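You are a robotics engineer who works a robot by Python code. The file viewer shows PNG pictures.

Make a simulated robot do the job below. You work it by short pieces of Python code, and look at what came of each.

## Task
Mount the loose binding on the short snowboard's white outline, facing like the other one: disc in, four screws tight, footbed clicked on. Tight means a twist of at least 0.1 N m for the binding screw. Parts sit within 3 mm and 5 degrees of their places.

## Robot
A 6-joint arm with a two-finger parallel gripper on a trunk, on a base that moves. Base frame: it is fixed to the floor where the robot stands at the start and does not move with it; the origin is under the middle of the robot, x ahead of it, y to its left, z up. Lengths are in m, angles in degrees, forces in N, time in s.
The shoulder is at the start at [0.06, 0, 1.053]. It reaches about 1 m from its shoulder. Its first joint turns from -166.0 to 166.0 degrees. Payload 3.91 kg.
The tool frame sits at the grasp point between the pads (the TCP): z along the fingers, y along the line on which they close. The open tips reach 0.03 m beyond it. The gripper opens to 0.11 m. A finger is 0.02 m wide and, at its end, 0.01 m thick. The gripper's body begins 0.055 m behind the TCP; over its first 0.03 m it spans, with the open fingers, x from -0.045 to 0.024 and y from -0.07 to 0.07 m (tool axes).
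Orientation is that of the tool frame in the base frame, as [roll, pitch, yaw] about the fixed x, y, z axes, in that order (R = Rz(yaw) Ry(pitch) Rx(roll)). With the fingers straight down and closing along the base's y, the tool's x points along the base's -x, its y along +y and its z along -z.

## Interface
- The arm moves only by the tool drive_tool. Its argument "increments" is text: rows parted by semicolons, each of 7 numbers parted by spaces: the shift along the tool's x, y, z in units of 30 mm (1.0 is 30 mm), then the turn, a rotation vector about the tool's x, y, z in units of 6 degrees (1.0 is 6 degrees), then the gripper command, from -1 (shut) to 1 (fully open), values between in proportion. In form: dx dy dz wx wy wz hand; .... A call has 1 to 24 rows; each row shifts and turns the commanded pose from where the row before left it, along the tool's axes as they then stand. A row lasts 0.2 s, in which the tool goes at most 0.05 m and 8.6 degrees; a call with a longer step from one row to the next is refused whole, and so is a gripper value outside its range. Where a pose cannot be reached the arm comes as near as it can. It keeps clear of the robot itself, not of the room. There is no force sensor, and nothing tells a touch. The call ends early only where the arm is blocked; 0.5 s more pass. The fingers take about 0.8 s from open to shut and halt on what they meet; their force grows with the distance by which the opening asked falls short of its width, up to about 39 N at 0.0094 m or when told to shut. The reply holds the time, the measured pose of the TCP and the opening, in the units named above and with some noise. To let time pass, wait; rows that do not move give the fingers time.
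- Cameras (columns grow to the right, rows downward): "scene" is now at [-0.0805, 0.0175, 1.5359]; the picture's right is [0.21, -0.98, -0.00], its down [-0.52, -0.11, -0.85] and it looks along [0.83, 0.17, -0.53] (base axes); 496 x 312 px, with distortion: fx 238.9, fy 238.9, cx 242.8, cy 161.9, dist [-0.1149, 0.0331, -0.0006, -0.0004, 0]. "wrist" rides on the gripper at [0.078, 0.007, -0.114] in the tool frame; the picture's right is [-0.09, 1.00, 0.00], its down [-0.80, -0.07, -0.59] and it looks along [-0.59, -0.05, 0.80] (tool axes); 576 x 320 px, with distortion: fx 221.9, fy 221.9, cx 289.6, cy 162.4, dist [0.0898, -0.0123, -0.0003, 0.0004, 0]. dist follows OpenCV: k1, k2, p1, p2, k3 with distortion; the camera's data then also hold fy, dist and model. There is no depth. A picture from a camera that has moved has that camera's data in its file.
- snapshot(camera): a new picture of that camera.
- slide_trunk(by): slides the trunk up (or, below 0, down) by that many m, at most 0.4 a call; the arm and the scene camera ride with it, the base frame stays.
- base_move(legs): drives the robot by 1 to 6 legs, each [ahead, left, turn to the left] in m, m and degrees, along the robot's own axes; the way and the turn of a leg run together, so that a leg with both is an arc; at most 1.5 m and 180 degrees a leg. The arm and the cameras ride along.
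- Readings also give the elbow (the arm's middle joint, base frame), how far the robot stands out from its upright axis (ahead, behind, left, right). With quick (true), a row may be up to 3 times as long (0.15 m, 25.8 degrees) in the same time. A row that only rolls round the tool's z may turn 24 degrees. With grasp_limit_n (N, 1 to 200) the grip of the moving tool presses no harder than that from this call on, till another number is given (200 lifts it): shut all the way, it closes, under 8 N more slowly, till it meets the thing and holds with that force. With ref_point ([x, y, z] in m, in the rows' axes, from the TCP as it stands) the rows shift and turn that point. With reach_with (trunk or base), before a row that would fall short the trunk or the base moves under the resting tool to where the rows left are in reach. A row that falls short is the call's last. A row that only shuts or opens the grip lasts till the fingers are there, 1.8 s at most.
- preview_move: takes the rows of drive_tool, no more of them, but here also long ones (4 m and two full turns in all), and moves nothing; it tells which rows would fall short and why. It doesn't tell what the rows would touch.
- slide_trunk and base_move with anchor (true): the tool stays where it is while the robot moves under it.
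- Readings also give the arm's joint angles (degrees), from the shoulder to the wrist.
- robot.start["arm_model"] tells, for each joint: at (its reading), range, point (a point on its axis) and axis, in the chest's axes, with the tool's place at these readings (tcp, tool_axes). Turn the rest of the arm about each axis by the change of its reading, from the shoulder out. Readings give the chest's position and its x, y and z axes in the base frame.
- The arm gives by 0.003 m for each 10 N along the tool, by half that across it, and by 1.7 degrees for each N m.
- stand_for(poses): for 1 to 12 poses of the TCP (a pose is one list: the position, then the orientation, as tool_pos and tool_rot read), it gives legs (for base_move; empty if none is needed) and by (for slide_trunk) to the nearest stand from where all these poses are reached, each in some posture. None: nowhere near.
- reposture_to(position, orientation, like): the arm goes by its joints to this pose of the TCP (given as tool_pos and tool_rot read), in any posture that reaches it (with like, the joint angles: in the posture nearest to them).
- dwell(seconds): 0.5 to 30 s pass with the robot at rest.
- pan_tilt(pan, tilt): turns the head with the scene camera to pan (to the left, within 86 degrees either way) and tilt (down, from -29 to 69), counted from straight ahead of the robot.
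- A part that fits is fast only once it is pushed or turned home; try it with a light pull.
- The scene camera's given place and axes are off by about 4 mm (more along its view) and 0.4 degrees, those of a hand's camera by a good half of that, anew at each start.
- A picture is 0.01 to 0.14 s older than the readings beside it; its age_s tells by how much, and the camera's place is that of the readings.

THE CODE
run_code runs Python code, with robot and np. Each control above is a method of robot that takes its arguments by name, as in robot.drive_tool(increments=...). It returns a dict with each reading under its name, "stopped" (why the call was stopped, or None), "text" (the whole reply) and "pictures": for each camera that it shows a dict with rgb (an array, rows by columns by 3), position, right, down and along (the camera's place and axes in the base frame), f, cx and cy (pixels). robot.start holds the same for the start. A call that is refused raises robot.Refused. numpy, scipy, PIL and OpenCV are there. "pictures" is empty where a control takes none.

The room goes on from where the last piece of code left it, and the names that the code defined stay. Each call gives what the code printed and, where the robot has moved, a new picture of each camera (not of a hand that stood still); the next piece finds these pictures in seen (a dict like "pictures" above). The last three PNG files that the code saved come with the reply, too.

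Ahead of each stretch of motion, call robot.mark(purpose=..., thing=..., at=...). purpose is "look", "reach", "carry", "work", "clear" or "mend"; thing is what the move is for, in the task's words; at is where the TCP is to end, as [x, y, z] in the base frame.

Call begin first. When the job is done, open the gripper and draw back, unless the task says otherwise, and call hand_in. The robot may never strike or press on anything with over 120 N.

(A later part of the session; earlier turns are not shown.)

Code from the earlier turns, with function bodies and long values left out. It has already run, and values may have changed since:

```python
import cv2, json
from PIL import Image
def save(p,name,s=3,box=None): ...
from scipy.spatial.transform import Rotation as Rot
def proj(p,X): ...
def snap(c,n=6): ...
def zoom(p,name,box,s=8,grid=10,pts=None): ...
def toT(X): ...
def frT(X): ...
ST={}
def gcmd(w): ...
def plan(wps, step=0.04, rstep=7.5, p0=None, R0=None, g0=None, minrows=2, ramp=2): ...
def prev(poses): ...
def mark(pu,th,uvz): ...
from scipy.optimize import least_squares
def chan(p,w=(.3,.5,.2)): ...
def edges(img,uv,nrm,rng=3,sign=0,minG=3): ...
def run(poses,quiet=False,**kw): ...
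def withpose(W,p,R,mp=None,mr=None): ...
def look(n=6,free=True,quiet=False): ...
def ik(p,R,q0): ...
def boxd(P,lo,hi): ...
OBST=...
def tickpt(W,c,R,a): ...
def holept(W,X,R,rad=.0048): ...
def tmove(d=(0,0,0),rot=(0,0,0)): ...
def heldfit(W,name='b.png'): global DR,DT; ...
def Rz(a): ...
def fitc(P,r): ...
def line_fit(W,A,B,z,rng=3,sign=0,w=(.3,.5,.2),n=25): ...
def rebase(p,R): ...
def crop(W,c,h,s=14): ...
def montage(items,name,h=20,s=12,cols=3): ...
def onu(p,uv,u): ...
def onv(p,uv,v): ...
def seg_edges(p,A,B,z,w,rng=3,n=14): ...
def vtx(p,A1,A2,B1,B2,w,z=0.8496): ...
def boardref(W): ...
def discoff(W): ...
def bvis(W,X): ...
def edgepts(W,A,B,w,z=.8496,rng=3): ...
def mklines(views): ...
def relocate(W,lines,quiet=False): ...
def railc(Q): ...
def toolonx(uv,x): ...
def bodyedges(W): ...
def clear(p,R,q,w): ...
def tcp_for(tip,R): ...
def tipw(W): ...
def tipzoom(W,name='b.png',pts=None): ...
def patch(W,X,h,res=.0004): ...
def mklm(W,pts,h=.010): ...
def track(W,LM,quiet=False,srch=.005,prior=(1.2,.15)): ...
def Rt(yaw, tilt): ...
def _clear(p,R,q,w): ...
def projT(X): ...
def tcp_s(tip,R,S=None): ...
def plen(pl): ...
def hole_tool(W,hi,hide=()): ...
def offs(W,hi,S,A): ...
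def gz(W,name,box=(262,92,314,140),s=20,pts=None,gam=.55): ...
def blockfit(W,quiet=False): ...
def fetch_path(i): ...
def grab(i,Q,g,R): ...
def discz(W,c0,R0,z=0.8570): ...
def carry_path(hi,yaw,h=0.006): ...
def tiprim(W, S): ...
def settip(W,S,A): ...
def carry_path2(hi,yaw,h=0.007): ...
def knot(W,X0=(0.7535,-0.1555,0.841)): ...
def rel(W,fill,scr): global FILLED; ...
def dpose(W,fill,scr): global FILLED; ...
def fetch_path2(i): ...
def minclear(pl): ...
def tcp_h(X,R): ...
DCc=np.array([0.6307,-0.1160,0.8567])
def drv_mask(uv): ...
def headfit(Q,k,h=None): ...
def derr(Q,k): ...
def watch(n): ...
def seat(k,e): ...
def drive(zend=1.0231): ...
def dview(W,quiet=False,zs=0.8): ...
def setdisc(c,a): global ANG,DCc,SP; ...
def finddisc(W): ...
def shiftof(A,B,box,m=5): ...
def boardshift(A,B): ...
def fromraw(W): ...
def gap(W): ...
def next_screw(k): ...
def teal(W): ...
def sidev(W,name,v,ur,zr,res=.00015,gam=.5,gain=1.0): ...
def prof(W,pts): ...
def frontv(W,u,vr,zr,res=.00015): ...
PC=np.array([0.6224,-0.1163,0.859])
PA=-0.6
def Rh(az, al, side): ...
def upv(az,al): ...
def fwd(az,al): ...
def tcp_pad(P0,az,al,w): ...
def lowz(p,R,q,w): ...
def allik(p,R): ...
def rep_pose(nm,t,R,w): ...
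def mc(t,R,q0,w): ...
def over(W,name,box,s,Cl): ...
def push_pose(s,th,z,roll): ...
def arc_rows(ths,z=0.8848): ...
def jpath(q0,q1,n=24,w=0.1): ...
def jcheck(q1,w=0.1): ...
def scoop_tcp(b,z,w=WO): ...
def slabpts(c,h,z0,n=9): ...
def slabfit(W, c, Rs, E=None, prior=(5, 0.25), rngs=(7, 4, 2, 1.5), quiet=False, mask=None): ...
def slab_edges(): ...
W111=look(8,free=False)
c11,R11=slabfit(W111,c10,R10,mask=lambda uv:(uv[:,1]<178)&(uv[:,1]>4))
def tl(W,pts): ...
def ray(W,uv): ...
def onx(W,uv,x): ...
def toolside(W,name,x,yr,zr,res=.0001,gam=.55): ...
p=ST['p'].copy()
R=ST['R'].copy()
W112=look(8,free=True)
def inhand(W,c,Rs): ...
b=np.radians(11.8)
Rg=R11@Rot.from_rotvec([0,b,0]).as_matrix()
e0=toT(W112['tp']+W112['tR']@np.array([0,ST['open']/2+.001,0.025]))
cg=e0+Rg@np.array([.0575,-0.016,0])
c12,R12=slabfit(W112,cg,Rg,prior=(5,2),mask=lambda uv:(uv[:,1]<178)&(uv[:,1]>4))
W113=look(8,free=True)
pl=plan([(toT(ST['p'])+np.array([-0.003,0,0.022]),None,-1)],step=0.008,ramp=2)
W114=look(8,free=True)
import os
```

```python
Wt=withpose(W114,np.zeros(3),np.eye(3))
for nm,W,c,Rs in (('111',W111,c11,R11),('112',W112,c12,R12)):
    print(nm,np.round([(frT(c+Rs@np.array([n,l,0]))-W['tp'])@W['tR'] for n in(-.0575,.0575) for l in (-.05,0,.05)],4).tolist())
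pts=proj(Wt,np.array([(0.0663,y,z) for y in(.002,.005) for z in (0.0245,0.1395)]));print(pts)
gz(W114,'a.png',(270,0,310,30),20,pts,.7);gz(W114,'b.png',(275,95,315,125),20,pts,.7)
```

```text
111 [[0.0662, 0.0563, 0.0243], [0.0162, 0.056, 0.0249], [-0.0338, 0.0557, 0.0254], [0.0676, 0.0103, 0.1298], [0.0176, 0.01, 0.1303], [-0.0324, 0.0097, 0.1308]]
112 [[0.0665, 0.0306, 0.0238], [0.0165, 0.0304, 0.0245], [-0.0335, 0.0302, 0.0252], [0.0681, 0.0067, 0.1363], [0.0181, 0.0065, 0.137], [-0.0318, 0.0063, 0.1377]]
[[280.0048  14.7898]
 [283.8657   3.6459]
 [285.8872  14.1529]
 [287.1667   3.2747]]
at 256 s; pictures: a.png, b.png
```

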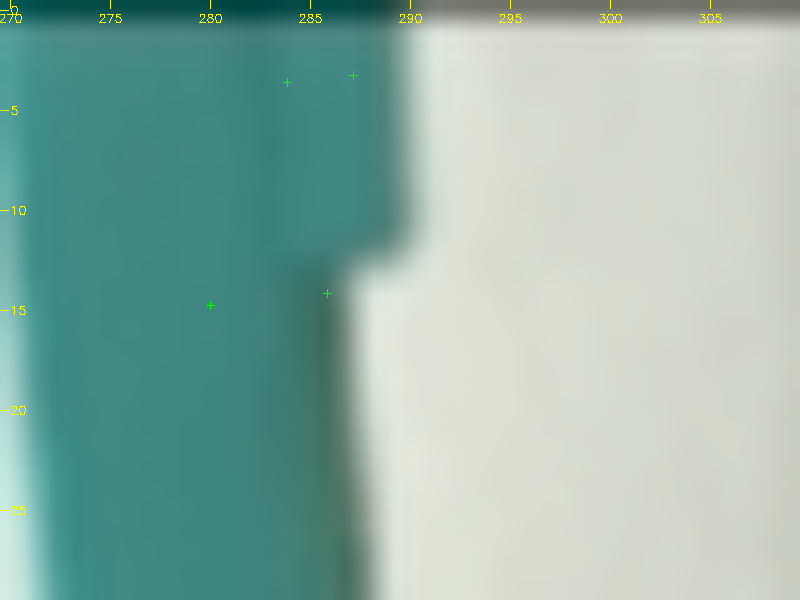

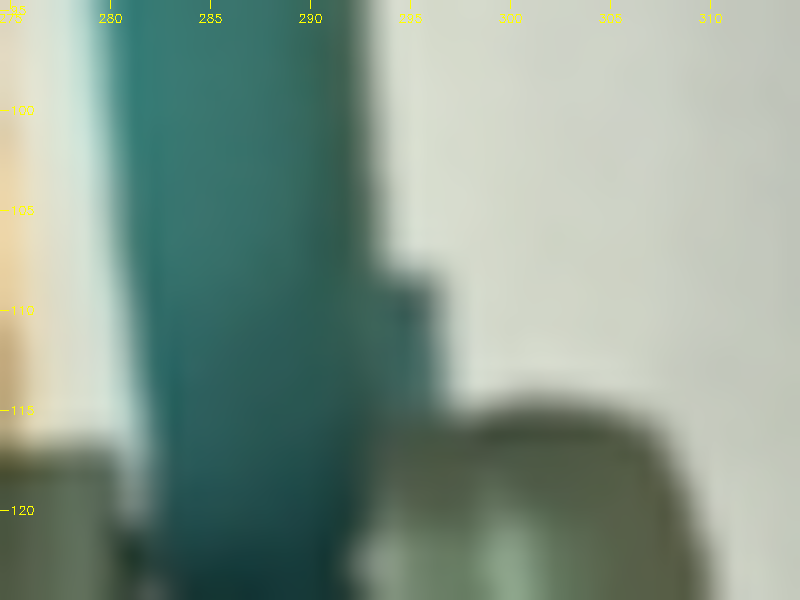

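```python
def onzt(W,uv,z):
    r=ray(W,uv);t=(z-W['position'][2])/r[:,2];return W['position']+r*t[:,None]
print('near foot corner',onzt(Wt,[(290.2,12.4),(283,12.8)],.0245))
print('far foot corner',onzt(Wt,[(296.6,108.0),(293.3,108.3)],.1395))
def rowedge(W,rows,c0,c1,sign):
    g=chan(W,(1,0,0));out=[]
    for r in rows:
        e,_=edges(g,np.array([[(c0(r)),r]]),np.array([[1.,0]]),4,sign,3);out.append(e[0])
    return np.array(out)
rows=[5,20,40,60,80,100,110,150,160,170,180]
L=rowedge(W114,rows,lambda r:269+r*0.112,None,-1);print('top edge on z=.0245',np.round(onzt(Wt,L,.0245),4).tolist())
rows=[20,40,60,80,100]
L=rowedge(W114,rows,lambda r:286+r*0.07,None,1);print('underside on z=.1395',np.round(onzt(Wt,L,.1395),4).tolist())
```

```text
near foot corner [[0.0668 0.0072 0.0245]
 [0.067  0.0036 0.0245]]
far foot corner [[-0.0324  0.007   0.1395]
 [-0.0324  0.0031  0.1395]]
top edge on z=.0245 [[0.0706, -0.0032, 0.0245], [0.0646, -0.0032, 0.0245], [0.0558, -0.0032, 0.0245], [0.0461, -0.0032, 0.0245], [0.0352, -0.0032, 0.0245], [0.0229, -0.0033, 0.0245], [0.0161, -0.0033, 0.0245], [-0.0155, -0.0031, 0.0245], [-0.0247, -0.0034, 0.0245], [-0.0346, -0.0034, 0.0245], [-0.0452, -0.0034, 0.0245]]
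underside on z=.1395 [[0.0542, 0.0041, 0.1395], [0.0381, 0.0044, 0.1395], [0.0203, 0.004, 0.1395], [0.0002, 0.004, 0.1395], [-0.0223, 0.0039, 0.1395]]
at 256 s; pictures: none, as the robot has not moved
```

```python
SL0=np.array([0.0173,0.0065,0.0245])   # slab's near bottom edge centre in tool frame
def slabclear(p,R):
    o={}
    for k in('bind','other'):
        Pt=(frT(OBST[k])-p)@R;o[k]=round(float(boxd(Pt,(-0.063,-0.0035,0.0245),(0.0975,0.007,0.14)).min()),3)
    cs=np.array([(x,0.007,z) for x in(-.063,.0975) for z in(.0245,.14)]);o['z']=round(float(toT(p+cs@R.T)[:,2].min()),3)
    return o
print(PC,PA)
def bframe():
    a=np.radians(PA);return np.array([np.cos(a),np.sin(a)]),np.array([-np.sin(a),np.cos(a)])
def place_pose(du,dvf,zf,al,daz=0.4):
    # far bottom edge centre at (du,dvf,zf) in the binding's frame
    eu,ev=bframe();R=Rh(90+PA+daz,al,-1);F=np.r_[np.array(PC[:2])+eu*du+ev*dvf,zf]
    return toT(frT(F)-R@(SL0+np.array([0.0004,0,0.115]))),R
P5,R5=place_pose(-0.006,0.048,0.893,28)
P4,R4=place_pose(-0.020,0.040,0.965,30,-4)
wps=[((0.715,0.105,1.015),Rh(8,28,-1),-1),((0.605,0.01,1.075),Rh(35,34,-1),-1),((0.572,-0.125,1.07),Rh(68,33,-1),-1),(P4,R4,-1),(P5,R5,-1)]
pl=plan(wps,step=0.028,rstep=5,ramp=4)
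print(len(pl),P5)
q=np.array(ST['q'])
for i,(p,R,g) in enumerate(pl):
    q,e=ik(p,R,q);c=clear(p,R,q,.008)
    print(i,np.round(toT(p),3),np.round(q),round(e,3),c['bind'],c['other'],slabclear(p,R))
prev(pl)
```

```text
[ 0.6224 -0.1163  0.859 ] -0.6
26 [ 0.5988 -0.1883  0.9642]
0 [0.788 0.117 0.938] [ -46.   58.    0.   97.   41.  -46. -107.] 0.0 ('cam', np.float64(0.015)) ('body2', np.float64(0.027)) {'bind': 0.118, 'other': 0.087, 'z': 0.876}
1 [0.779 0.117 0.95 ] [ -46.   56.    0.   99.   41.  -45. -108.] 0.0 ('cam', np.float64(0.016)) ('body2', np.float64(0.028)) {'bind': 0.114, 'other': 0.08, 'z': 0.886}
2 [0.765 0.115 0.966] [ -47.   53.    0.  101.   41.  -44. -108.] 0.0 ('cam', np.float64(0.023)) ('body2', np.float64(0.031)) {'bind': 0.108, 'other': 0.069, 'z': 0.901}
3 [0.746 0.112 0.987] [ -47.   48.    0.  105.   42.  -42. -110.] 0.0 ('cam', np.float64(0.036)) ('body', np.float64(0.038)) {'bind': 0.095, 'other': 0.058, 'z': 0.919}
4 [0.727 0.108 1.005] [ -48.   44.    0.  108.   42.  -40. -111.] 0.0 ('cam', np.float64(0.055)) ('body', np.float64(0.052)) {'bind': 0.084, 'other': 0.057, 'z': 0.935}
5 [0.708 0.103 1.02 ] [ -48.   40.    0.  112.   40.  -38. -110.] 0.0 ('cam', np.float64(0.075)) ('body', np.float64(0.075)) {'bind': 0.08, 'other': 0.058, 'z': 0.947}
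6 [0.686 0.092 1.035] [ -47.   36.    0.  117.   32.  -36. -106.] 0.0 ('cam', np.float64(0.096)) ('fing', np.float64(0.096)) {'bind': 0.076, 'other': 0.058, 'z': 0.96}
7 [0.663 0.076 1.049] [ -45.   32.    0.  123.   22.  -35. -101.] 0.0 ('body', np.float64(0.105)) ('fing', np.float64(0.113)) {'bind': 0.07, 'other': 0.059, 'z': 0.971}
8 [0.641 0.057 1.061] [-42.  28.   0. 128.   9. -35. -95.] 0.0 ('fing', np.float64(0.105)) ('fing', np.float64(0.135)) {'bind': 0.063, 'other': 0.057, 'z': 0.981}
9 [0.622 0.036 1.07 ] [-36.  24.   0. 133.  -6. -35. -87.] 0.0 ('fing', np.float64(0.101)) ('fing', np.float64(0.159)) {'bind': 0.057, 'other': 0.055, 'z': 0.988}
10 [0.608 0.016 1.075] [-27.  22.   0. 137. -25. -37. -80.] 0.0 ('fing', np.float64(0.098)) ('fing', np.float64(0.181)) {'bind': 0.05, 'other': 0.066, 'z': 0.991}
11 [ 0.6   -0.002  1.075] [-17.  23.   0. 139. -43. -42. -75.] 0.0 ('fing', np.float64(0.096)) ('fing', np.float64(0.199)) {'bind': 0.045, 'other': 0.079, 'z': 0.991}
12 [ 0.592 -0.022  1.075] [ -5.  24.   0. 139. -61. -47. -72.] 0.0 ('fing', np.float64(0.097)) ('fing', np.float64(0.217)) {'bind': 0.04, 'other': 0.095, 'z': 0.991}
13 [ 0.586 -0.042  1.074] [  6.  25.   0. 138. -77. -51. -70.] 0.0 ('fing', np.float64(0.101)) ('fing', np.float64(0.235)) {'bind': 0.036, 'other': 0.115, 'z': 0.991}
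14 [ 0.58  -0.063  1.074] [ 15.  26.   0. 136. -92. -55. -69.] 0.0 ('fing', np.float64(0.109)) ('fing', np.float64(0.253)) {'bind': 0.031, 'other': 0.137, 'z': 0.99}
15 [ 0.576 -0.084  1.073] [  22.   28.    0.  133. -104.  -60.  -67.] 0.0 ('fing', np.float64(0.117)) ('fing', np.float64(0.272)) {'bind': 0.026, 'other': 0.159, 'z': 0.99}
16 [ 0.573 -0.105  1.071] [  27.   30.    0.  128. -114.  -64.  -66.] 0.0 ('fing', np.float64(0.125)) ('fing', np.float64(0.29)) {'bind': 0.023, 'other': 0.177, 'z': 0.989}
17 [ 0.572 -0.124  1.07 ] [  31.   32.    0.  124. -122.  -68.  -66.] 0.0 ('body', np.float64(0.129)) ('fing', np.float64(0.308)) {'bind': 0.022, 'other': 0.195, 'z': 0.988}
18 [ 0.572 -0.147  1.066] [  34.   35.    0.  119. -128.  -73.  -66.] 0.0 ('body', np.float64(0.125)) ('fing', np.float64(0.327)) {'bind': 0.025, 'other': 0.216, 'z': 0.986}
19 [ 0.573 -0.171  1.059] [  36.   39.    0.  113. -134.  -77.  -67.] 0.0 ('fing', np.float64(0.111)) ('fing', np.float64(0.347)) {'bind': 0.031, 'other': 0.24, 'z': 0.98}
20 [ 0.575 -0.188  1.048] [  37.   42.    0.  109. -139.  -80.  -68.] 0.0 ('fing', np.float64(0.095)) ('fing', np.float64(0.36)) {'bind': 0.039, 'other': 0.258, 'z': 0.971}
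21 [ 0.577 -0.192  1.035] [  36.   45.    0.  106. -141.  -82.  -70.] 0.0 ('fing', np.float64(0.081)) ('fing', np.float64(0.359)) {'bind': 0.036, 'other': 0.26, 'z': 0.959}
22 [ 0.583 -0.191  1.012] [  35.   49.    0.  105. -141.  -81.  -71.] 0.0 ('fing', np.float64(0.061)) ('fing', np.float64(0.353)) {'bind': 0.027, 'other': 0.256, 'z': 0.938}
23 [ 0.591 -0.19   0.989] [  34.   53.    0.  103. -140.  -80.  -73.] 0.0 ('fing', np.float64(0.043)) ('fing', np.float64(0.347)) {'bind': 0.016, 'other': 0.255, 'z': 0.916}
24 [ 0.596 -0.189  0.973] [  33.   55.    0.  102. -140.  -79.  -73.] 0.0 ('fing', np.float64(0.031)) ('fing', np.float64(0.344)) {'bind': 0.015, 'other': 0.255, 'z': 0.901}
25 [ 0.599 -0.188  0.964] [  33.   57.    0.  101. -140.  -79.  -74.] 0.0 ('fing', np.float64(0.027)) ('fing', np.float64(0.342)) {'bind': 0.01, 'other': 0.255, 'z': 0.892}
every row is in reach
at 256 s; pictures: scene, wrist
```

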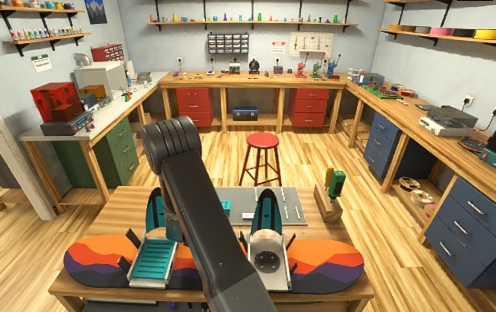

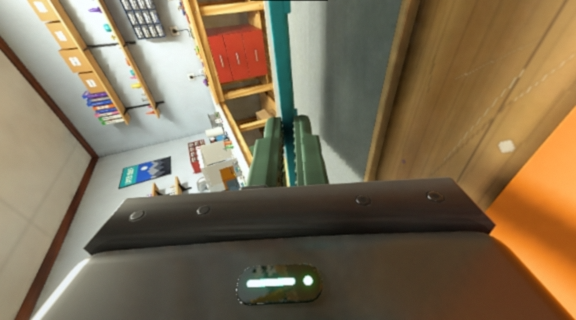

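```python
def resample(dense,n,ramp=4,dp=.035,dr=6,dq=13):
    q=np.array(ST['q']);pp,RR=ST['p'],ST['R'];L=[]
    for p,R,g in dense:
        q2,e=ik(p,R,q);L.append(np.sqrt((np.linalg.norm(p-pp)/dp)**2+(np.degrees(Rot.from_matrix(RR.T@R).magnitude())/dr)**2*.5+(np.abs(q2-q).max()/dq)**2*.7));q,pp,RR=q2,p,R
    s=np.cumsum(L);w=np.array([min(1,(i+1)/ramp,(n-i)/ramp) for i in range(n)]);t=np.cumsum(w)/w.sum()*s[-1]
    return [dense[min(len(dense)-1,int(np.argmin(np.abs(s-x))))] for x in t]
P4,R4=place_pose(-0.022,0.040,0.968,30,-2)
wps=[((0.715,0.105,1.015),Rh(8,28,-1),-1),((0.60,0.01,1.07),Rh(35,34,-1),-1),((0.565,-0.125,1.068),Rh(68,33,-1),-1),(P4,R4,-1)]
dense=plan(wps,step=0.0015,rstep=.3,ramp=1)
pl=resample(dense,24,3)
q=np.array(ST['q']);pp=ST['p']
for i,(p,R,g) in enumerate(pl):
    q2,e=ik(p,R,q);c=clear(p,R,q2,.008)
    print(i,np.round(toT(p),3),round(np.linalg.norm(p-pp),3),round(np.abs(q2-q).max()),round(e,3),c['bind'][1],c['other'][1],slabclear(p,R));q=q2;pp=p
```

```text
0 [0.786 0.117 0.941] 0.012 2 0.0 0.016 0.027 {'bind': 0.117, 'other': 0.085, 'z': 0.879}
1 [0.773 0.116 0.958] 0.021 3 0.0 0.017 0.029 {'bind': 0.113, 'other': 0.074, 'z': 0.894}
2 [0.75  0.113 0.984] 0.034 5 0.0 0.033 0.036 {'bind': 0.097, 'other': 0.06, 'z': 0.916}
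3 [0.727 0.108 1.006] 0.033 5 0.0 0.056 0.053 {'bind': 0.084, 'other': 0.057, 'z': 0.936}
4 [0.704 0.101 1.022] 0.028 4 0.0 0.078 0.079 {'bind': 0.079, 'other': 0.058, 'z': 0.949}
5 [0.684 0.091 1.034] 0.026 8 0.0 0.097 0.095 {'bind': 0.076, 'other': 0.058, 'z': 0.959}
6 [0.663 0.078 1.045] 0.027 9 0.0 0.104 0.109 {'bind': 0.071, 'other': 0.058, 'z': 0.968}
7 [0.646 0.064 1.054] 0.024 9 0.0 0.106 0.125 {'bind': 0.066, 'other': 0.055, 'z': 0.975}
8 [0.629 0.049 1.061] 0.023 10 0.0 0.1 0.143 {'bind': 0.061, 'other': 0.05, 'z': 0.981}
9 [0.615 0.033 1.067] 0.022 12 0.0 0.097 0.161 {'bind': 0.056, 'other': 0.052, 'z': 0.985}
10 [0.605 0.019 1.069] 0.018 13 0.0 0.096 0.178 {'bind': 0.052, 'other': 0.062, 'z': 0.986}
11 [0.598 0.006 1.07 ] 0.014 12 0.0 0.094 0.19 {'bind': 0.049, 'other': 0.07, 'z': 0.986}
12 [ 0.592 -0.007  1.07 ] 0.015 13 0.0 0.094 0.203 {'bind': 0.045, 'other': 0.081, 'z': 0.986}
13 [ 0.587 -0.021  1.07 ] 0.015 13 0.0 0.095 0.216 {'bind': 0.041, 'other': 0.094, 'z': 0.986}
14 [ 0.581 -0.038  1.07 ] 0.017 14 0.0 0.099 0.23 {'bind': 0.037, 'other': 0.111, 'z': 0.986}
15 [ 0.577 -0.053  1.07 ] 0.016 12 0.0 0.105 0.244 {'bind': 0.033, 'other': 0.128, 'z': 0.986}
16 [ 0.572 -0.071  1.069] 0.019 12 0.0 0.11 0.261 {'bind': 0.029, 'other': 0.147, 'z': 0.986}
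17 [ 0.568 -0.091  1.069] 0.02 11 0.0 0.116 0.278 {'bind': 0.027, 'other': 0.163, 'z': 0.986}
18 [ 0.566 -0.111  1.068] 0.02 9 0.0 0.126 0.296 {'bind': 0.026, 'other': 0.181, 'z': 0.986}
19 [ 0.565 -0.132  1.067] 0.022 8 0.0 0.126 0.316 {'bind': 0.029, 'other': 0.202, 'z': 0.986}
20 [ 0.567 -0.153  1.062] 0.021 6 0.0 0.121 0.333 {'bind': 0.033, 'other': 0.223, 'z': 0.982}
21 [ 0.571 -0.173  1.054] 0.023 6 0.0 0.105 0.348 {'bind': 0.038, 'other': 0.244, 'z': 0.976}
22 [ 0.575 -0.186  1.047] 0.015 4 0.0 0.095 0.357 {'bind': 0.039, 'other': 0.256, 'z': 0.97}
23 [ 0.578 -0.193  1.043] 0.008 2 0.0 0.089 0.362 {'bind': 0.039, 'other': 0.26, 'z': 0.967}
at 256 s; pictures: none, as the robot has not moved
```

```python
run(pl)
W115=look(8,free=True)
save(W115,'a.png',3,(140,0,576,200))
Wt=withpose(W115,np.zeros(3),np.eye(3))
gz(W115,'b.png',(260,0,330,130),8,None,.7)
```

```text
t 262.0 cmd [ 0.5778 -0.1927  1.0434] yaw -2.6 read-cmd [1.1 0.7 0.6] [ 0.22  0.39 -0.1 ] open 0.0076 q [35.3, 44.0, 0.0, 105.3, -141.5, -83.2, -68.2] stopped None
  cam-cmd [1.8 1.9 1.2] [ 0.28  0.18 -0.05] fused [ 0.5788 -0.1918  1.044 ]
at 262 s; pictures: scene, wrist, a.png, b.png
```

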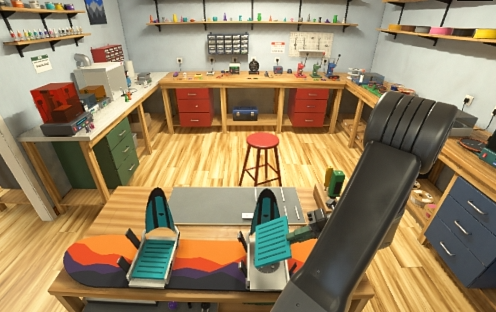

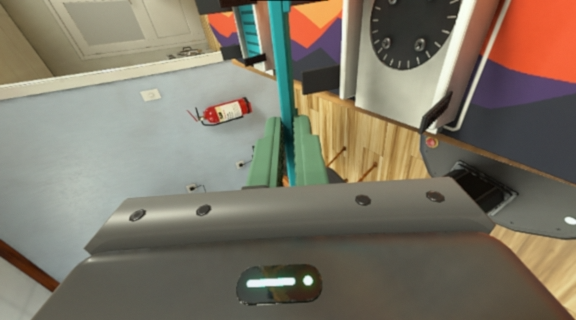

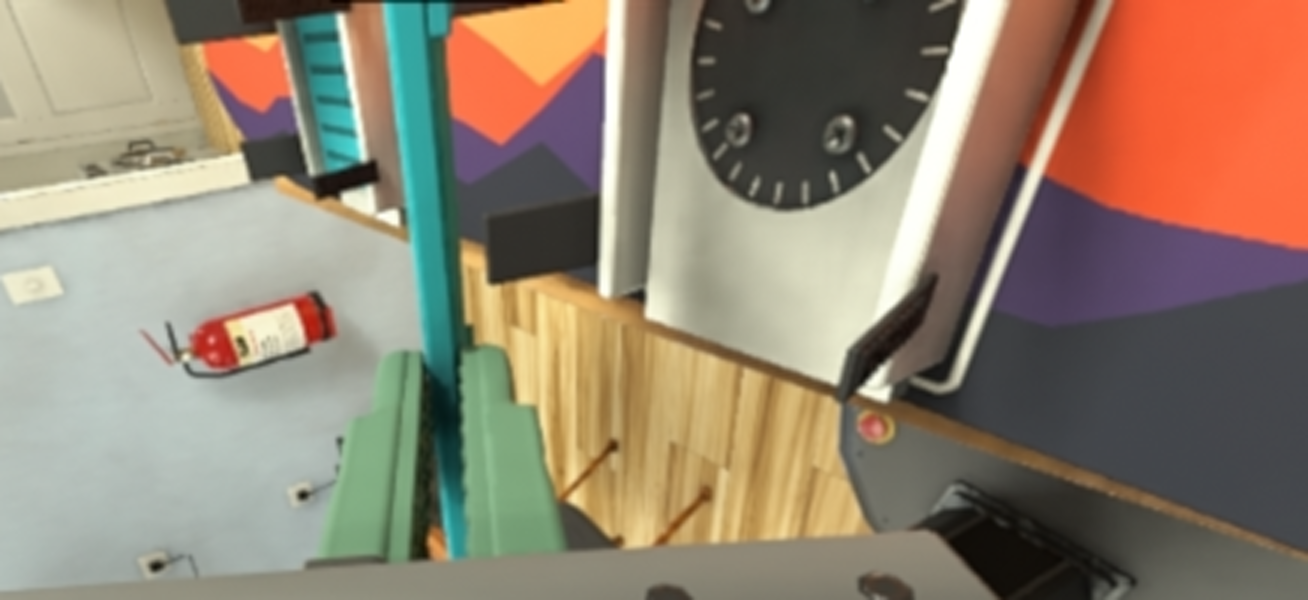

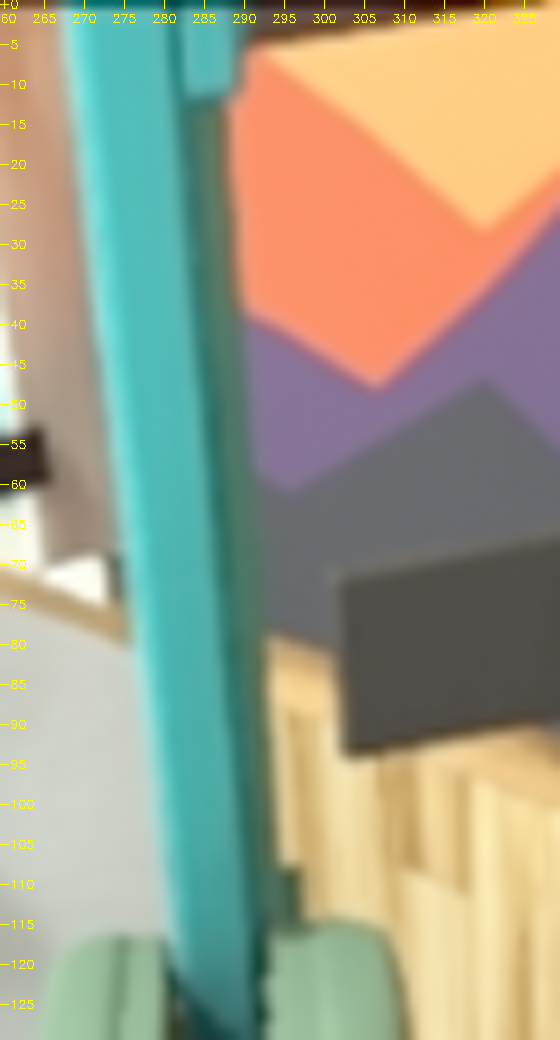

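```python
print(DCc)
eu,ev=bframe()
def B(du,dv,z): return np.r_[np.array(PC[:2])+eu*du+ev*dv,z]
pts=[B(du,dv,.879) for du in(-.09,-.045,0,.02) for dv in(-.068,-.06,.06,.068)]+[B(du,dv,.859) for du in(-.105,-.045,0) for dv in(-.06,0,.06)]
gz(W115,'a.png',(330,0,490,140),8,proj(W115,frT(np.array(pts))),.9)
```

```text
[ 0.6229 -0.1163  0.8567]
at 262 s; pictures: a.png
```

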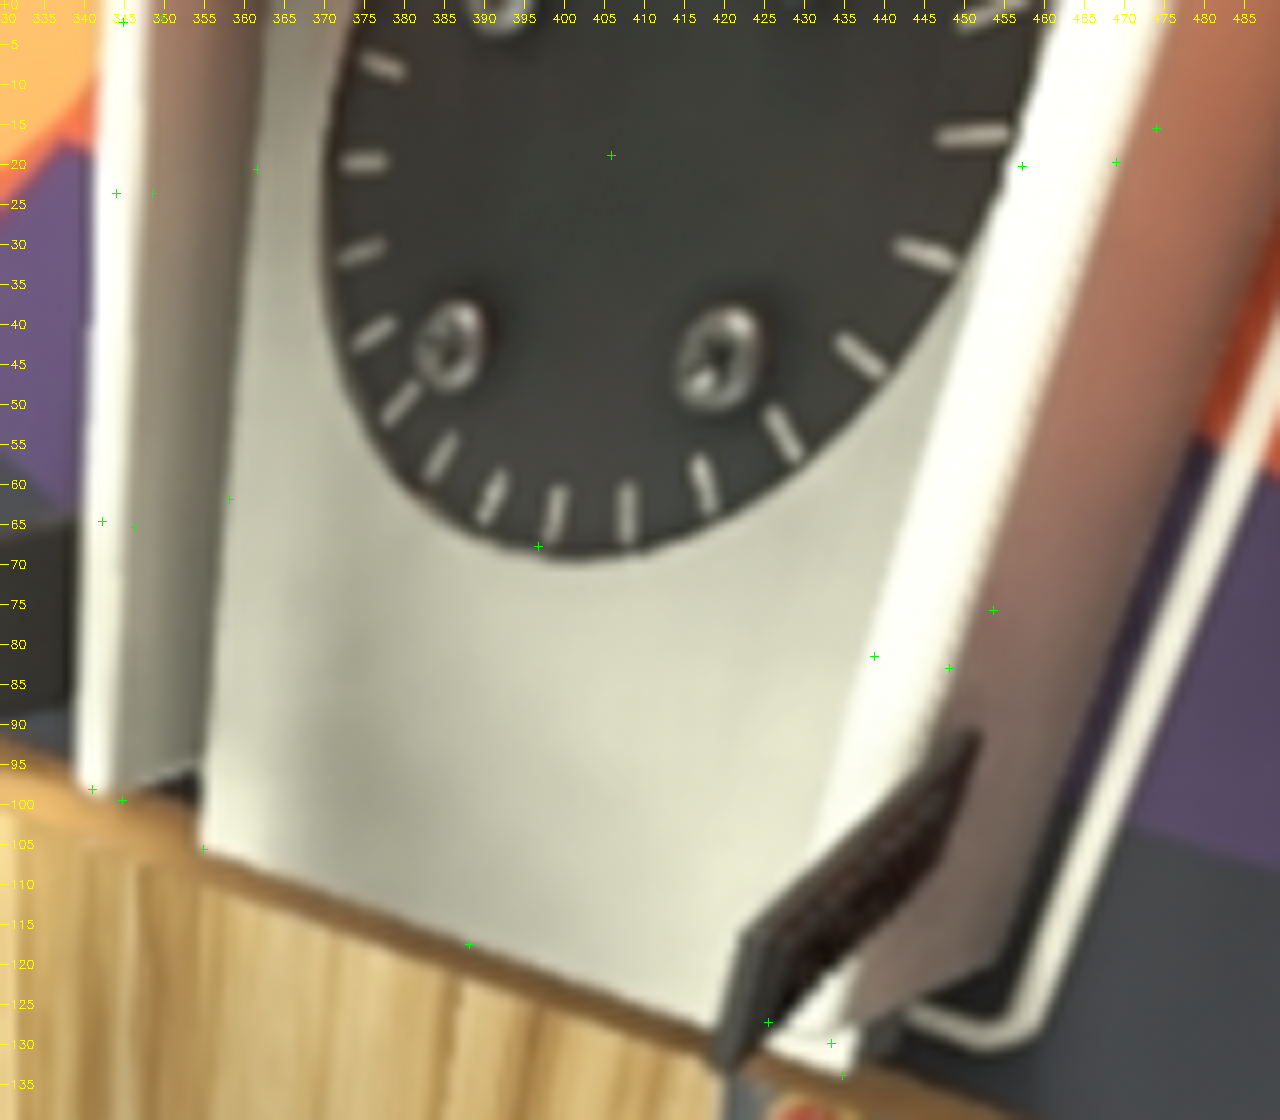

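```python
def bindfit(W,x0=None,rngs=(3,2,1.5),fix=None,mask=None,quiet=False):
    # x: du0,dv0,dz0 (mm), yaw(deg), hin,hout,ztop (mm)
    x=np.array([0,0,0,0,60,68,20.]) if x0 is None else np.array(x0,float)
    def P(x,m):
        m=np.atleast_2d(m);a=np.radians(PA+x[3]);R=np.array([[np.cos(a),-np.sin(a),0],[np.sin(a),np.cos(a),0],[0,0,1]])
        return np.array(PC)+x[:3]*1e-3+m@R.T
    def lines(x):
        hi,ho,zt=x[4:]*1e-3;L=[]
        for dv,z,a,b in ((ho,zt,-.045,.03),(hi,zt,-.085,.03),(.06,0,-.08,.03),(-hi,zt,-.04,.03),(-ho,zt,-.04,.03)):
            L.append((np.c_[np.linspace(a,b,16),np.full(16,dv),np.full(16,z)],np.array([1.,0,0])))
        L.append((np.c_[np.full(16,-.105),np.linspace(-.035,.052,16),np.zeros(16)],np.array([0,1.,0])))
        return L
    an=np.radians(np.r_[0:360:15]);U_=np.c_[np.cos(an),np.sin(an),0*an]*.0415+[0.0005,0,-0.0023]
    inside=lambda uv:(uv[:,1]>6)&(uv[:,1]<175)&(uv[:,0]>5)&(uv[:,0]<570)&(True if mask is None else mask(uv))
    for rg in rngs:
        D=[]
        for m,d in lines(x):
            uv=proj(W,frT(P(x,m)));t=proj(W,frT(P(x,m+d*.001)))-uv;t/=np.linalg.norm(t,axis=1,keepdims=True);nr=np.c_[t[:,1],-t[:,0]]
            e,g=edges(chan(W,(.2,.4,.4)),uv,nr,rg,0,4);D.append((e,nr,~np.isnan(e[:,0])&inside(uv)))
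        uv=proj(W,frT(P(x,U_)));ok=inside(uv)&(U_[:,1]>TICKMIN)
        T=np.array([tickpt(W,P(x,[0.0005,0,-0.0023])[0],Rz(PA+x[3]),a_) if k else [np.nan]*2 for a_,k in zip(an,ok)]);ok&=~np.isnan(T[:,0])
        def f(x,parts=False):
            r=[((proj(W,frT(P(x,m)))-e)*nr).sum(1)[k]/.4 for (m,d),(e,nr,k) in zip(lines(x),D)]+[(proj(W,frT(P(x,U_[ok])))-T[ok]).ravel()/.3] if ok.any() else [((proj(W,frT(P(x,m)))-e)*nr).sum(1)[k]/.4 for (m,d),(e,nr,k) in zip(lines(x),D)]
            if parts: return [(len(a),round(float(np.mean(a))*.4,2) if len(a) else None) for a in r]
            return np.concatenate(r+[[x[2]/2],(x[4:]-(fix if fix is not None else [60,68,20]))/(.05 if fix is not None else 5)])
        x=least_squares(f,x,loss='cauchy').x
    if not quiet: print('  bind',np.round(x,2),f(x,True))
    return x
TICKMIN=-0.036
xb=bindfit(W115)
```

```text
  bind [-0.43  0.87 -0.81  0.04 60.59 69.82 22.33] [(13, -0.07), (14, 0.1), (13, -0.28), (11, -0.1), (11, -0.03), (16, 0.13), (24, -0.23)]
at 262 s; pictures: none, as the robot has not moved
```

```python
P5,R5=place_pose(-0.007,0.046,0.900,29)
P6,R6=place_pose(-0.001,0.0505,0.864,28)
pl=plan([(P5,R5,-1),(P6,R6,-1)],step=0.014,rstep=3,ramp=3)
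q=np.array(ST['q'])
for i,(p,R,g) in enumerate(pl):
    q,e=ik(p,R,q);c=clear(p,R,q,.008)
    Pt=(frT(OBST['bind'])-p)@R;d=boxd(Pt,(-0.063,-0.0035,0.0245),(0.0975,0.007,0.14));k=d.argmin();o=OBST['bind'][k]-PC
    print(i,np.round(toT(p),3),np.round(q),c['bind'],round(d[k],4),np.round([o[:2]@eu,o[:2]@ev,o[2]],3),round(lowz(p,R,q,.008),3) if lowz.__code__.co_argcount==4 else '')
S=snap('scene',8) if snap.__code__.co_argcount>1 else snap('scene')
zoom(S,'a.png',(110,180,330,300),6,10)
```

```text
Traceback (most recent call last):
  File "code216", line 8, in <module>
    print(i,np.round(toT(p),3),np.round(q),c['bind'],round(d[k],4),np.round([o[:2]@eu,o[:2]@ev,o[2]],3),round(lowz(p,R,q,.008),3) if lowz.__code__.co_argcount==4 else '')
                                                                                                        ~~~~~^^^^^^^^^^^^^^^^^^^^
TypeError: type dict doesn't define __round__ method
at 262 s; pictures: none, as the robot has not moved
```

```python
q=np.array(ST['q'])
for i,(p,R,g) in enumerate(pl):
    q,e=ik(p,R,q);c=clear(p,R,q,.008)
    Pt=(frT(OBST['bind'])-p)@R;d=boxd(Pt,(-0.063,-0.0035,0.0245),(0.0975,0.007,0.14));k=d.argmin();o=OBST['bind'][k]-PC
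    print(i,np.round(toT(p),3),np.round(q),c['bind'],round(d[k],4),np.round([o[:2]@eu,o[:2]@ev,o[2]],3))
print(lowz(p,R,q,.008))
S=snap('scene',8) if snap.__code__.co_argcount>1 else snap('scene')
zoom(S,'a.png',(110,180,330,300),6,10)
```

```text
0 [ 0.579 -0.193  1.039] [  35.   45.    0.  105. -142.  -83.  -69.] ('fing', np.float64(0.085)) 0.0364 [0.087 0.057 0.091]
1 [ 0.582 -0.192  1.03 ] [  35.   46.    0.  105. -141.  -82.  -69.] ('fing', np.float64(0.077)) 0.0312 [0.087 0.057 0.091]
2 [ 0.587 -0.192  1.017] [  34.   48.    0.  104. -141.  -81.  -70.] ('fing', np.float64(0.065)) 0.0248 [0.087 0.057 0.091]
3 [ 0.591 -0.191  1.003] [  34.   50.    0.  103. -141.  -80.  -71.] ('fing', np.float64(0.055)) 0.0225 [0.077 0.061 0.061]
4 [ 0.594 -0.19   0.99 ] [  33.   52.    0.  103. -141.  -79.  -72.] ('fing', np.float64(0.044)) 0.0143 [0.077 0.061 0.061]
5 [ 0.597 -0.189  0.976] [  33.   54.    0.  102. -140.  -79.  -73.] ('fing', np.float64(0.035)) 0.0139 [0.077 0.061 0.061]
6 [ 0.6   -0.188  0.963] [  32.   56.    0.  101. -140.  -78.  -74.] ('fing', np.float64(0.026)) 0.0093 [0.074 0.061 0.036]
7 [ 0.602 -0.187  0.949] [  32.   58.    0.  101. -139.  -77.  -75.] ('fing', np.float64(0.021)) 0.0061 [0.068 0.061 0.026]
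8 [ 0.603 -0.186  0.94 ] [  32.   60.    0.  100. -139.  -76.  -75.] ('fing', np.float64(0.021)) 0.0055 [0.055 0.061 0.02 ]
9 [ 0.604 -0.186  0.935] [  32.   60.    0.  100. -139.  -76.  -76.] ('fing', np.float64(0.022)) 0.0079 [0.055 0.061 0.02 ]
{'tip': np.float64(0.9096959745378285), 'fing': np.float64(0.9187193223757529), 'body': np.float64(0.9124892607081979), 'body2': np.float64(0.9256904599989157), 'cam': np.float64(0.9356828611839282), 'wrist': np.float64(0.9571315355831445)}
at 262 s; pictures: a.png
```

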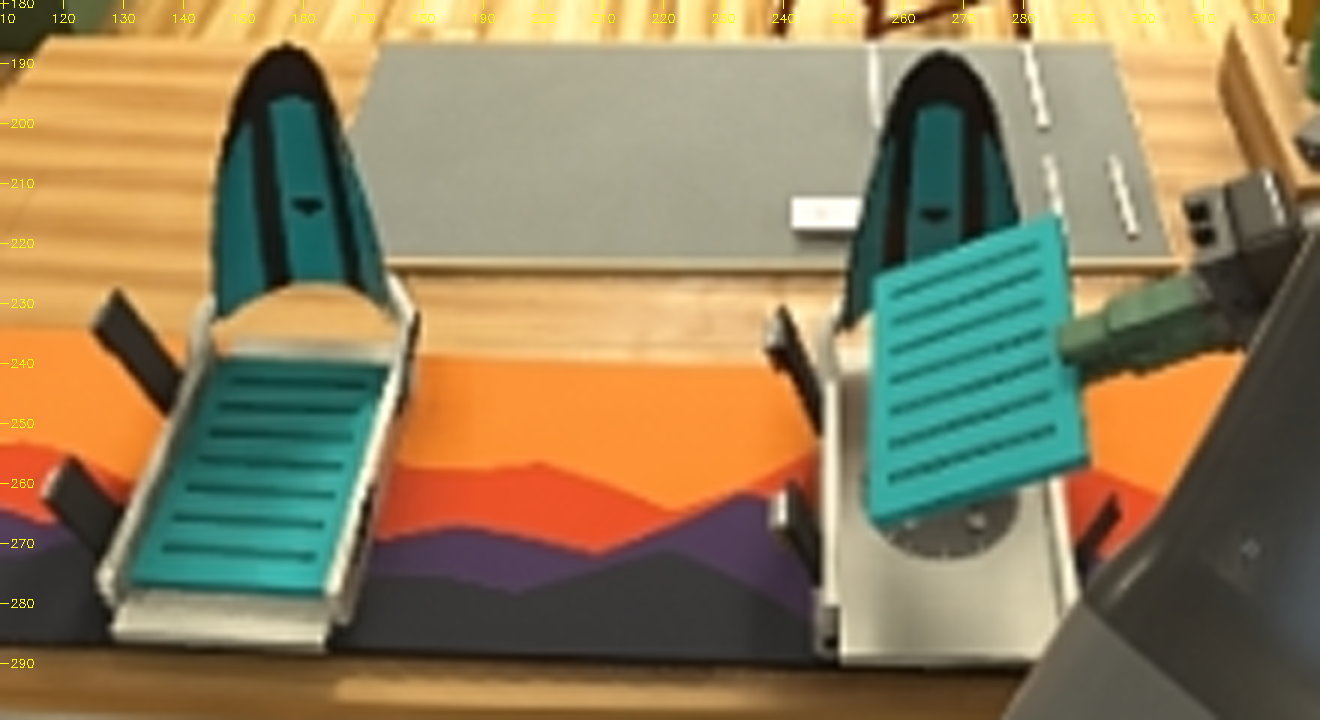

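```python
run(pl)
W116=look(8,free=True)
save(W116,'a.png',3,(140,0,576,200))
Wt=withpose(W116,np.zeros(3),np.eye(3))
pts=[B(du,dv,.881) for du in(-.09,-.045,0,.02) for dv in(-.069,-.061,.061,.069)]+[B(du,dv,.859) for du in(-.105,-.045,0) for dv in(-.06,0,.06)]
gz(W116,'b.png',(260,0,420,170),6,proj(W116,frT(np.array(pts))),.7)
```

```text
t 264.3 cmd [ 0.6038 -0.1858  0.9352] yaw -0.2 read-cmd [ 1.2  0.3 -0.7] [-0.  -0.2 -0. ] open 0.0076 q [31.8, 60.2, 0.0, 100.3, -138.6, -76.1, -75.7] stopped None
  cam-cmd [-0.6  1.3  0.2] [ 0.07 -0.19  0.02] fused [ 0.604  -0.1853  0.935 ]
at 264 s; pictures: scene, wrist, a.png, b.png
```

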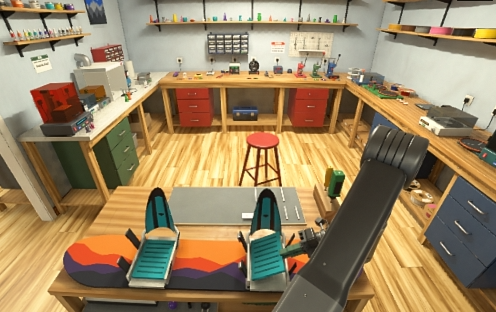

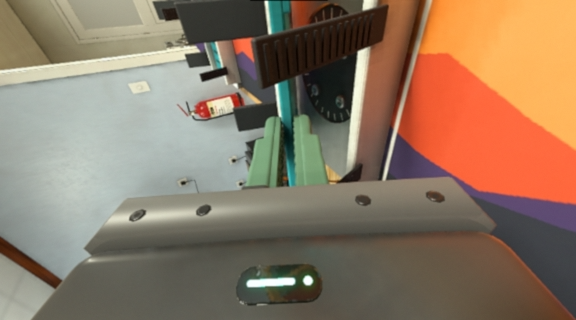

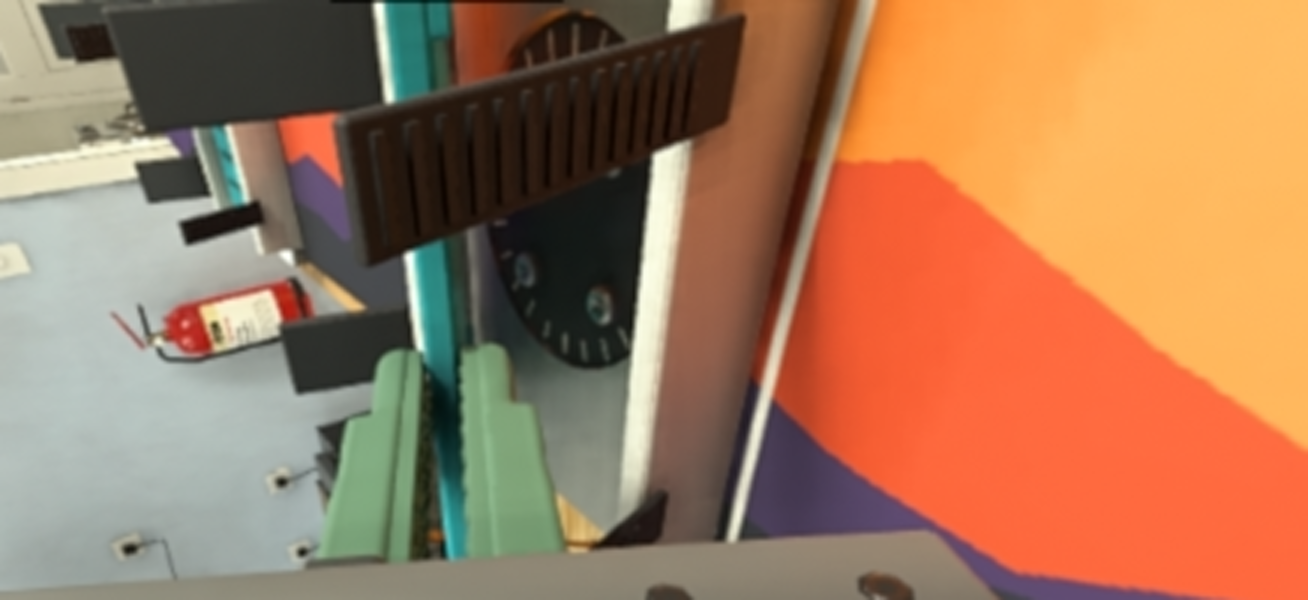

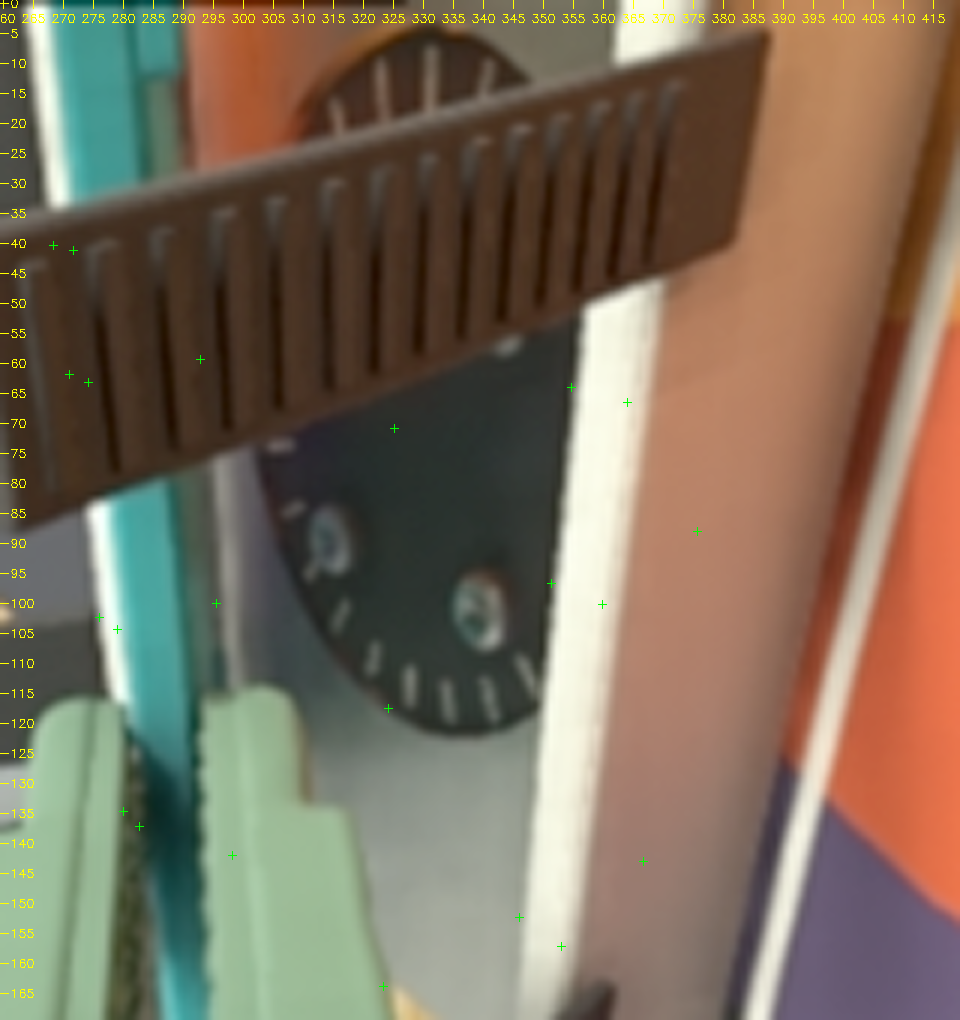

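```python
from matplotlib.path import Path as _P if False else None
```

```text
Traceback (most recent call last):
  File "code219", line 1
    from matplotlib.path import Path as _P if False else None
                                           ^^
SyntaxError: invalid syntax
at 264 s; pictures: none, as the robot has not moved
```

```python
def inpoly(uv,poly,m=0):
    poly=np.array(poly,np.float32);return np.array([cv2.pointPolygonTest(poly,(float(a),float(b)),True)>-m for a,b in uv])
strap=[(252,38),(388,5),(383,41),(260,89)]
def m116(uv): return ~inpoly(uv,strap,4)&(uv[:,0]>303)&~inpoly(uv,[(262,113),(310,113),(330,180),(245,180)],3)&(uv[:,1]<160)
TICKMIN=-0.015
xb=bindfit(W116,fix=[60.6,69.8,22.3],mask=m116)
xb2=bindfit(W116,x0=xb,fix=[60.6,69.8,22.3],mask=m116)
an=np.radians(np.r_[0:360:15]);U_=np.c_[np.cos(an),np.sin(an),0*an]*.0415+[0.0005,0,-0.0023]
def Bx(x,m): return np.array(PC)+np.array(x[:3])*1e-3+np.atleast_2d(m)@Rz(PA+x[3]).T
pts=np.r_[Bx(xb2,U_),Bx(xb2,[(a,b,.002) for a in(-.0195,.0205) for b in(-.02,.02)]),Bx(xb2,[(a,b,.0223) for a in(-.07,-.04,-.01,.05) for b in(-.0606,-.0698,.0606,.0698)])]
gz(W116,'b.png',(265,0,385,165),7,proj(W116,frT(pts)),.55)
print('near foot corner',onzt(Wt,[(290.0,12.3)],.0245),'far',onzt(Wt,[(297.2,108.0)],.1395))
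```

```text
bind [-1.   -0.41 -1.58  0.01 60.12 69.8  22.31] [(0, None), (0, None), (0, None), (15, -0.01), (15, 0.0), (0, None), (16, 0.03)]
  bind [-1.   -0.4  -1.59  0.02 60.12 69.8  22.31] [(0, None), (0, None), (0, None), (15, -0.01), (15, 0.0), (0, None), (16, 0.04)]
near foot corner [[0.0669 0.0071 0.0245]] far [[-0.0324  0.0078  0.1395]]
at 264 s; pictures: b.png
```

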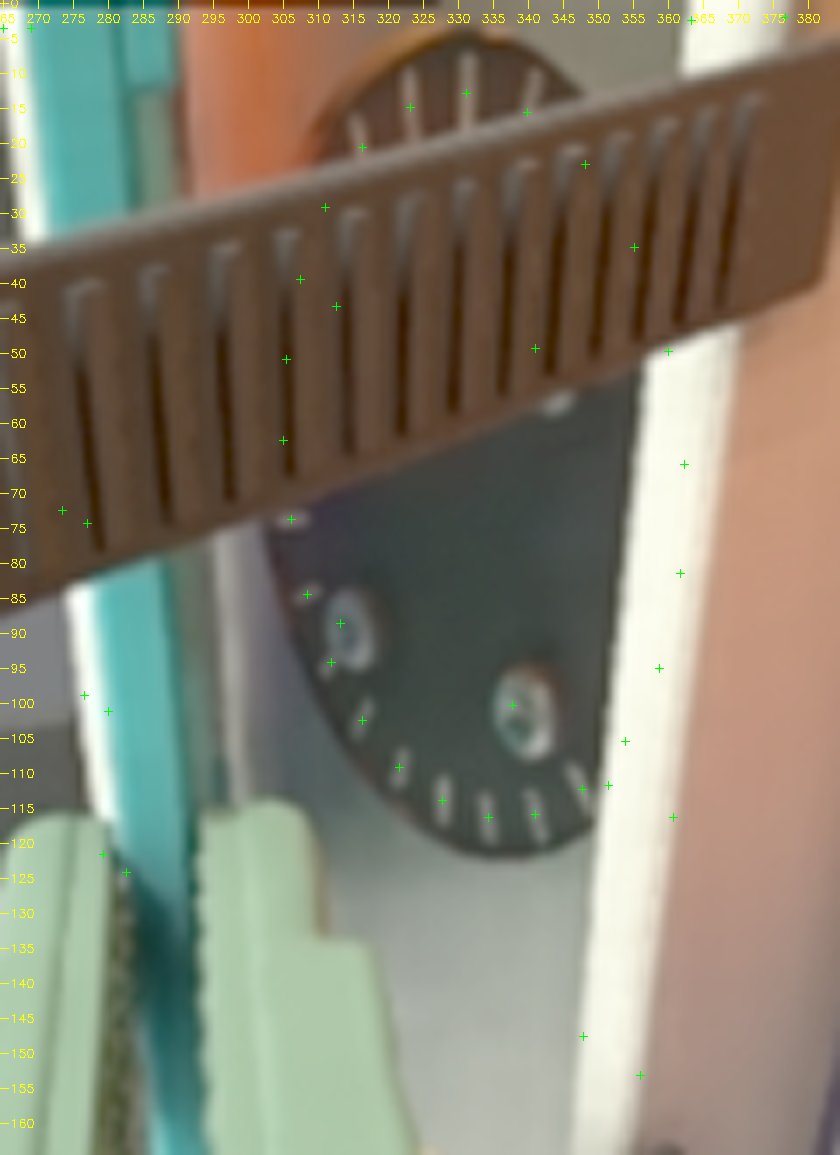

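```python
SN=np.array([0.0172,0.0068,0.0245]);SF=np.array([0.0177,0.0077,0.1395])
def toB(x,X): return (np.atleast_2d(X)-np.array(PC)-np.array(x[:3])*1e-3)@Rz(PA+x[3])
def inB(W,x,pt): return toB(x,toT(W['tp']+W['tR']@pt))[0]
print('far',inB(W116,xb2,SF),'near',inB(W116,xb2,SN),'ends',inB(W116,xb2,SF+[.08,0,0]),inB(W116,xb2,SF-[.08,0,0]))
# binding pose as it appears in command space (mean of the two looks)
off=[np.array(x[:3])*1e-3-(toT(W['tp'])-toT(W['cmd'][0])) for x,W in((bindfit(W115,fix=[60.6,69.8,22.3],quiet=True),W115),(xb2,W116))];print(np.round(off,4))
XB=np.r_[(off[0]*.25+off[1]*.75)*1e3,0.0]
def edge_pose(E,al,pt,daz=0.3):
    R=Rh(90+PA+daz,al,-1);return toT(frT(Bx(XB,E)[0])-R@np.array(pt)),R
P7,R7=edge_pose((0,0.053,-0.0003),28,SF);print(P7,P7-toT(ST['p']))
WR=0.032;CPAD=np.array([0.0172,WR/2+0.0021,0.0245])
def arcpt(b,dvf): b=np.radians(b);return (-0.0003,dvf-0.115*np.cos(b),0.115*np.sin(b))
E0=toB(XB,toT(frT(P7)+R7@CPAD))[0];b0=np.degrees(np.arcsin(E0[2]/.115));f0=E0[1]+.115*np.cos(np.radians(b0));print(E0,b0,f0)
arc=[]
for t in (0.06,0.18,0.34,0.5,0.66,0.82,0.94,1.0):
    P,R=edge_pose(arcpt(b0+(16.3-b0)*t,f0+(0.0574-f0)*t),28+(48-28)*t,CPAD);arc.append((frT(P),R,gcmd(WR)))
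pl1=plan([(P7,R7,-1)],step=0.003,ramp=2)
q=np.array(ST['q'])
for p,R,g in pl1+arc:
    q,e=ik(p,R,q);c=clear(p,R,q,(g+1)*.055)
    rail=(frT(Bx(XB,[(-0.017,-0.0604,0.0223),(-0.017,-0.0698,0.0223)]))-p)@R
    print(np.round(toT(p),4),np.round(q),c['bind'],'rail in tool y,z',np.round(rail[:,1:]-[(g+1)*.0275+.0021,0],4).tolist())
```

```text
far [0.0004 0.0509 0.0055] near [ 0.0004 -0.0502  0.0602] ends [0.0804 0.0515 0.0057] [-0.0796  0.0504  0.0052]
[[-0.0014  0.     -0.0014]
 [-0.0012 -0.0009 -0.0014]]
[ 0.6034 -0.1835  0.9296] [-0.0004  0.0024 -0.0056]
[ 0.0001 -0.0534  0.0445] 22.768809840801076 0.05261586961617891
[ 0.6037 -0.1854  0.9343] [  32.   60.    0.  100. -139.  -76.  -76.] ('fing', np.float64(0.022)) rail in tool y,z [[0.0421, 0.0328], [0.0465, 0.0245]]
[ 0.6036 -0.1847  0.9324] [  32.   61.    0.  100. -138.  -76.  -76.] ('fing', np.float64(0.021)) rail in tool y,z [[0.0408, 0.0312], [0.0452, 0.0229]]
[ 0.6034 -0.1839  0.9305] [  32.   61.    0.  100. -138.  -75.  -76.] ('fing', np.float64(0.021)) rail in tool y,z [[0.0395, 0.0296], [0.0439, 0.0213]]
[ 0.6034 -0.1835  0.9296] [  32.   61.    0.  100. -138.  -75.  -76.] ('fing', np.float64(0.021)) rail in tool y,z [[0.0388, 0.0288], [0.0433, 0.0205]]
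[ 0.603  -0.1829  0.9291] [  31.   60.    0.  101. -138.  -74.  -76.] ('fing', np.float64(0.009)) rail in tool y,z [[0.0221, 0.029], [0.0267, 0.0208]]
[ 0.603  -0.1817  0.9282] [  31.   59.    0.  102. -139.  -72.  -75.] ('fing', np.float64(0.007)) rail in tool y,z [[0.0207, 0.0292], [0.0256, 0.0211]]
[ 0.603  -0.1801  0.9268] [  30.   58.    0.  103. -139.  -69.  -75.] ('fing', np.float64(0.005)) rail in tool y,z [[0.0188, 0.0292], [0.0242, 0.0215]]
[ 0.603  -0.1784  0.9254] [  29.   57.    0.  104. -139.  -66.  -74.] ('fing', np.float64(0.004)) rail in tool y,z [[0.017, 0.029], [0.0228, 0.0216]]
[ 0.6031 -0.1767  0.9238] [  29.   56.    0.  105. -140.  -63.  -73.] ('fing', np.float64(0.002)) rail in tool y,z [[0.0153, 0.0286], [0.0215, 0.0215]]
[ 0.6031 -0.1749  0.9222] [  28.   55.    0.  106. -140.  -60.  -72.] ('fing', np.float64(0.0)) rail in tool y,z [[0.0137, 0.0279], [0.0203, 0.0212]]
[ 0.6031 -0.1735  0.9209] [  27.   54.    0.  106. -140.  -57.  -72.] ('fing', np.float64(-0.001)) rail in tool y,z [[0.0126, 0.0273], [0.0195, 0.0209]]
[ 0.6031 -0.1728  0.9202] [  27.   53.    0.  107. -141.  -56.  -71.] ('fing', np.float64(-0.001)) rail in tool y,z [[0.0121, 0.027], [0.0191, 0.0207]]
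at 264 s; pictures: none, as the robot has not moved
```

```python
p7=frT(P7)
run(pl1+[(p7,R7,-1),(p7,R7,gcmd(WR))]+arc)
W117=look(8,free=True)
save(W117,'a.png',4,(180,0,470,190))
S117=snap('scene',8);zoom(S117,'b.png',(225,205,325,300),10,10)
```

```text
t 267.9 cmd [ 0.6031 -0.1728  0.9202] yaw -0.3 read-cmd [1.1 1.4 0.2] [ 0.1  0.3 -0. ] open 0.0318 q [26.5, 53.2, 0.0, 106.8, -140.7, -56.3, -70.8] stopped None
  cam-cmd [-0.2  0.1  0.6] [0.23 0.2  0.06] fused [ 0.6034 -0.1723  0.9205]
at 268 s; pictures: scene, wrist, a.png, b.png
```

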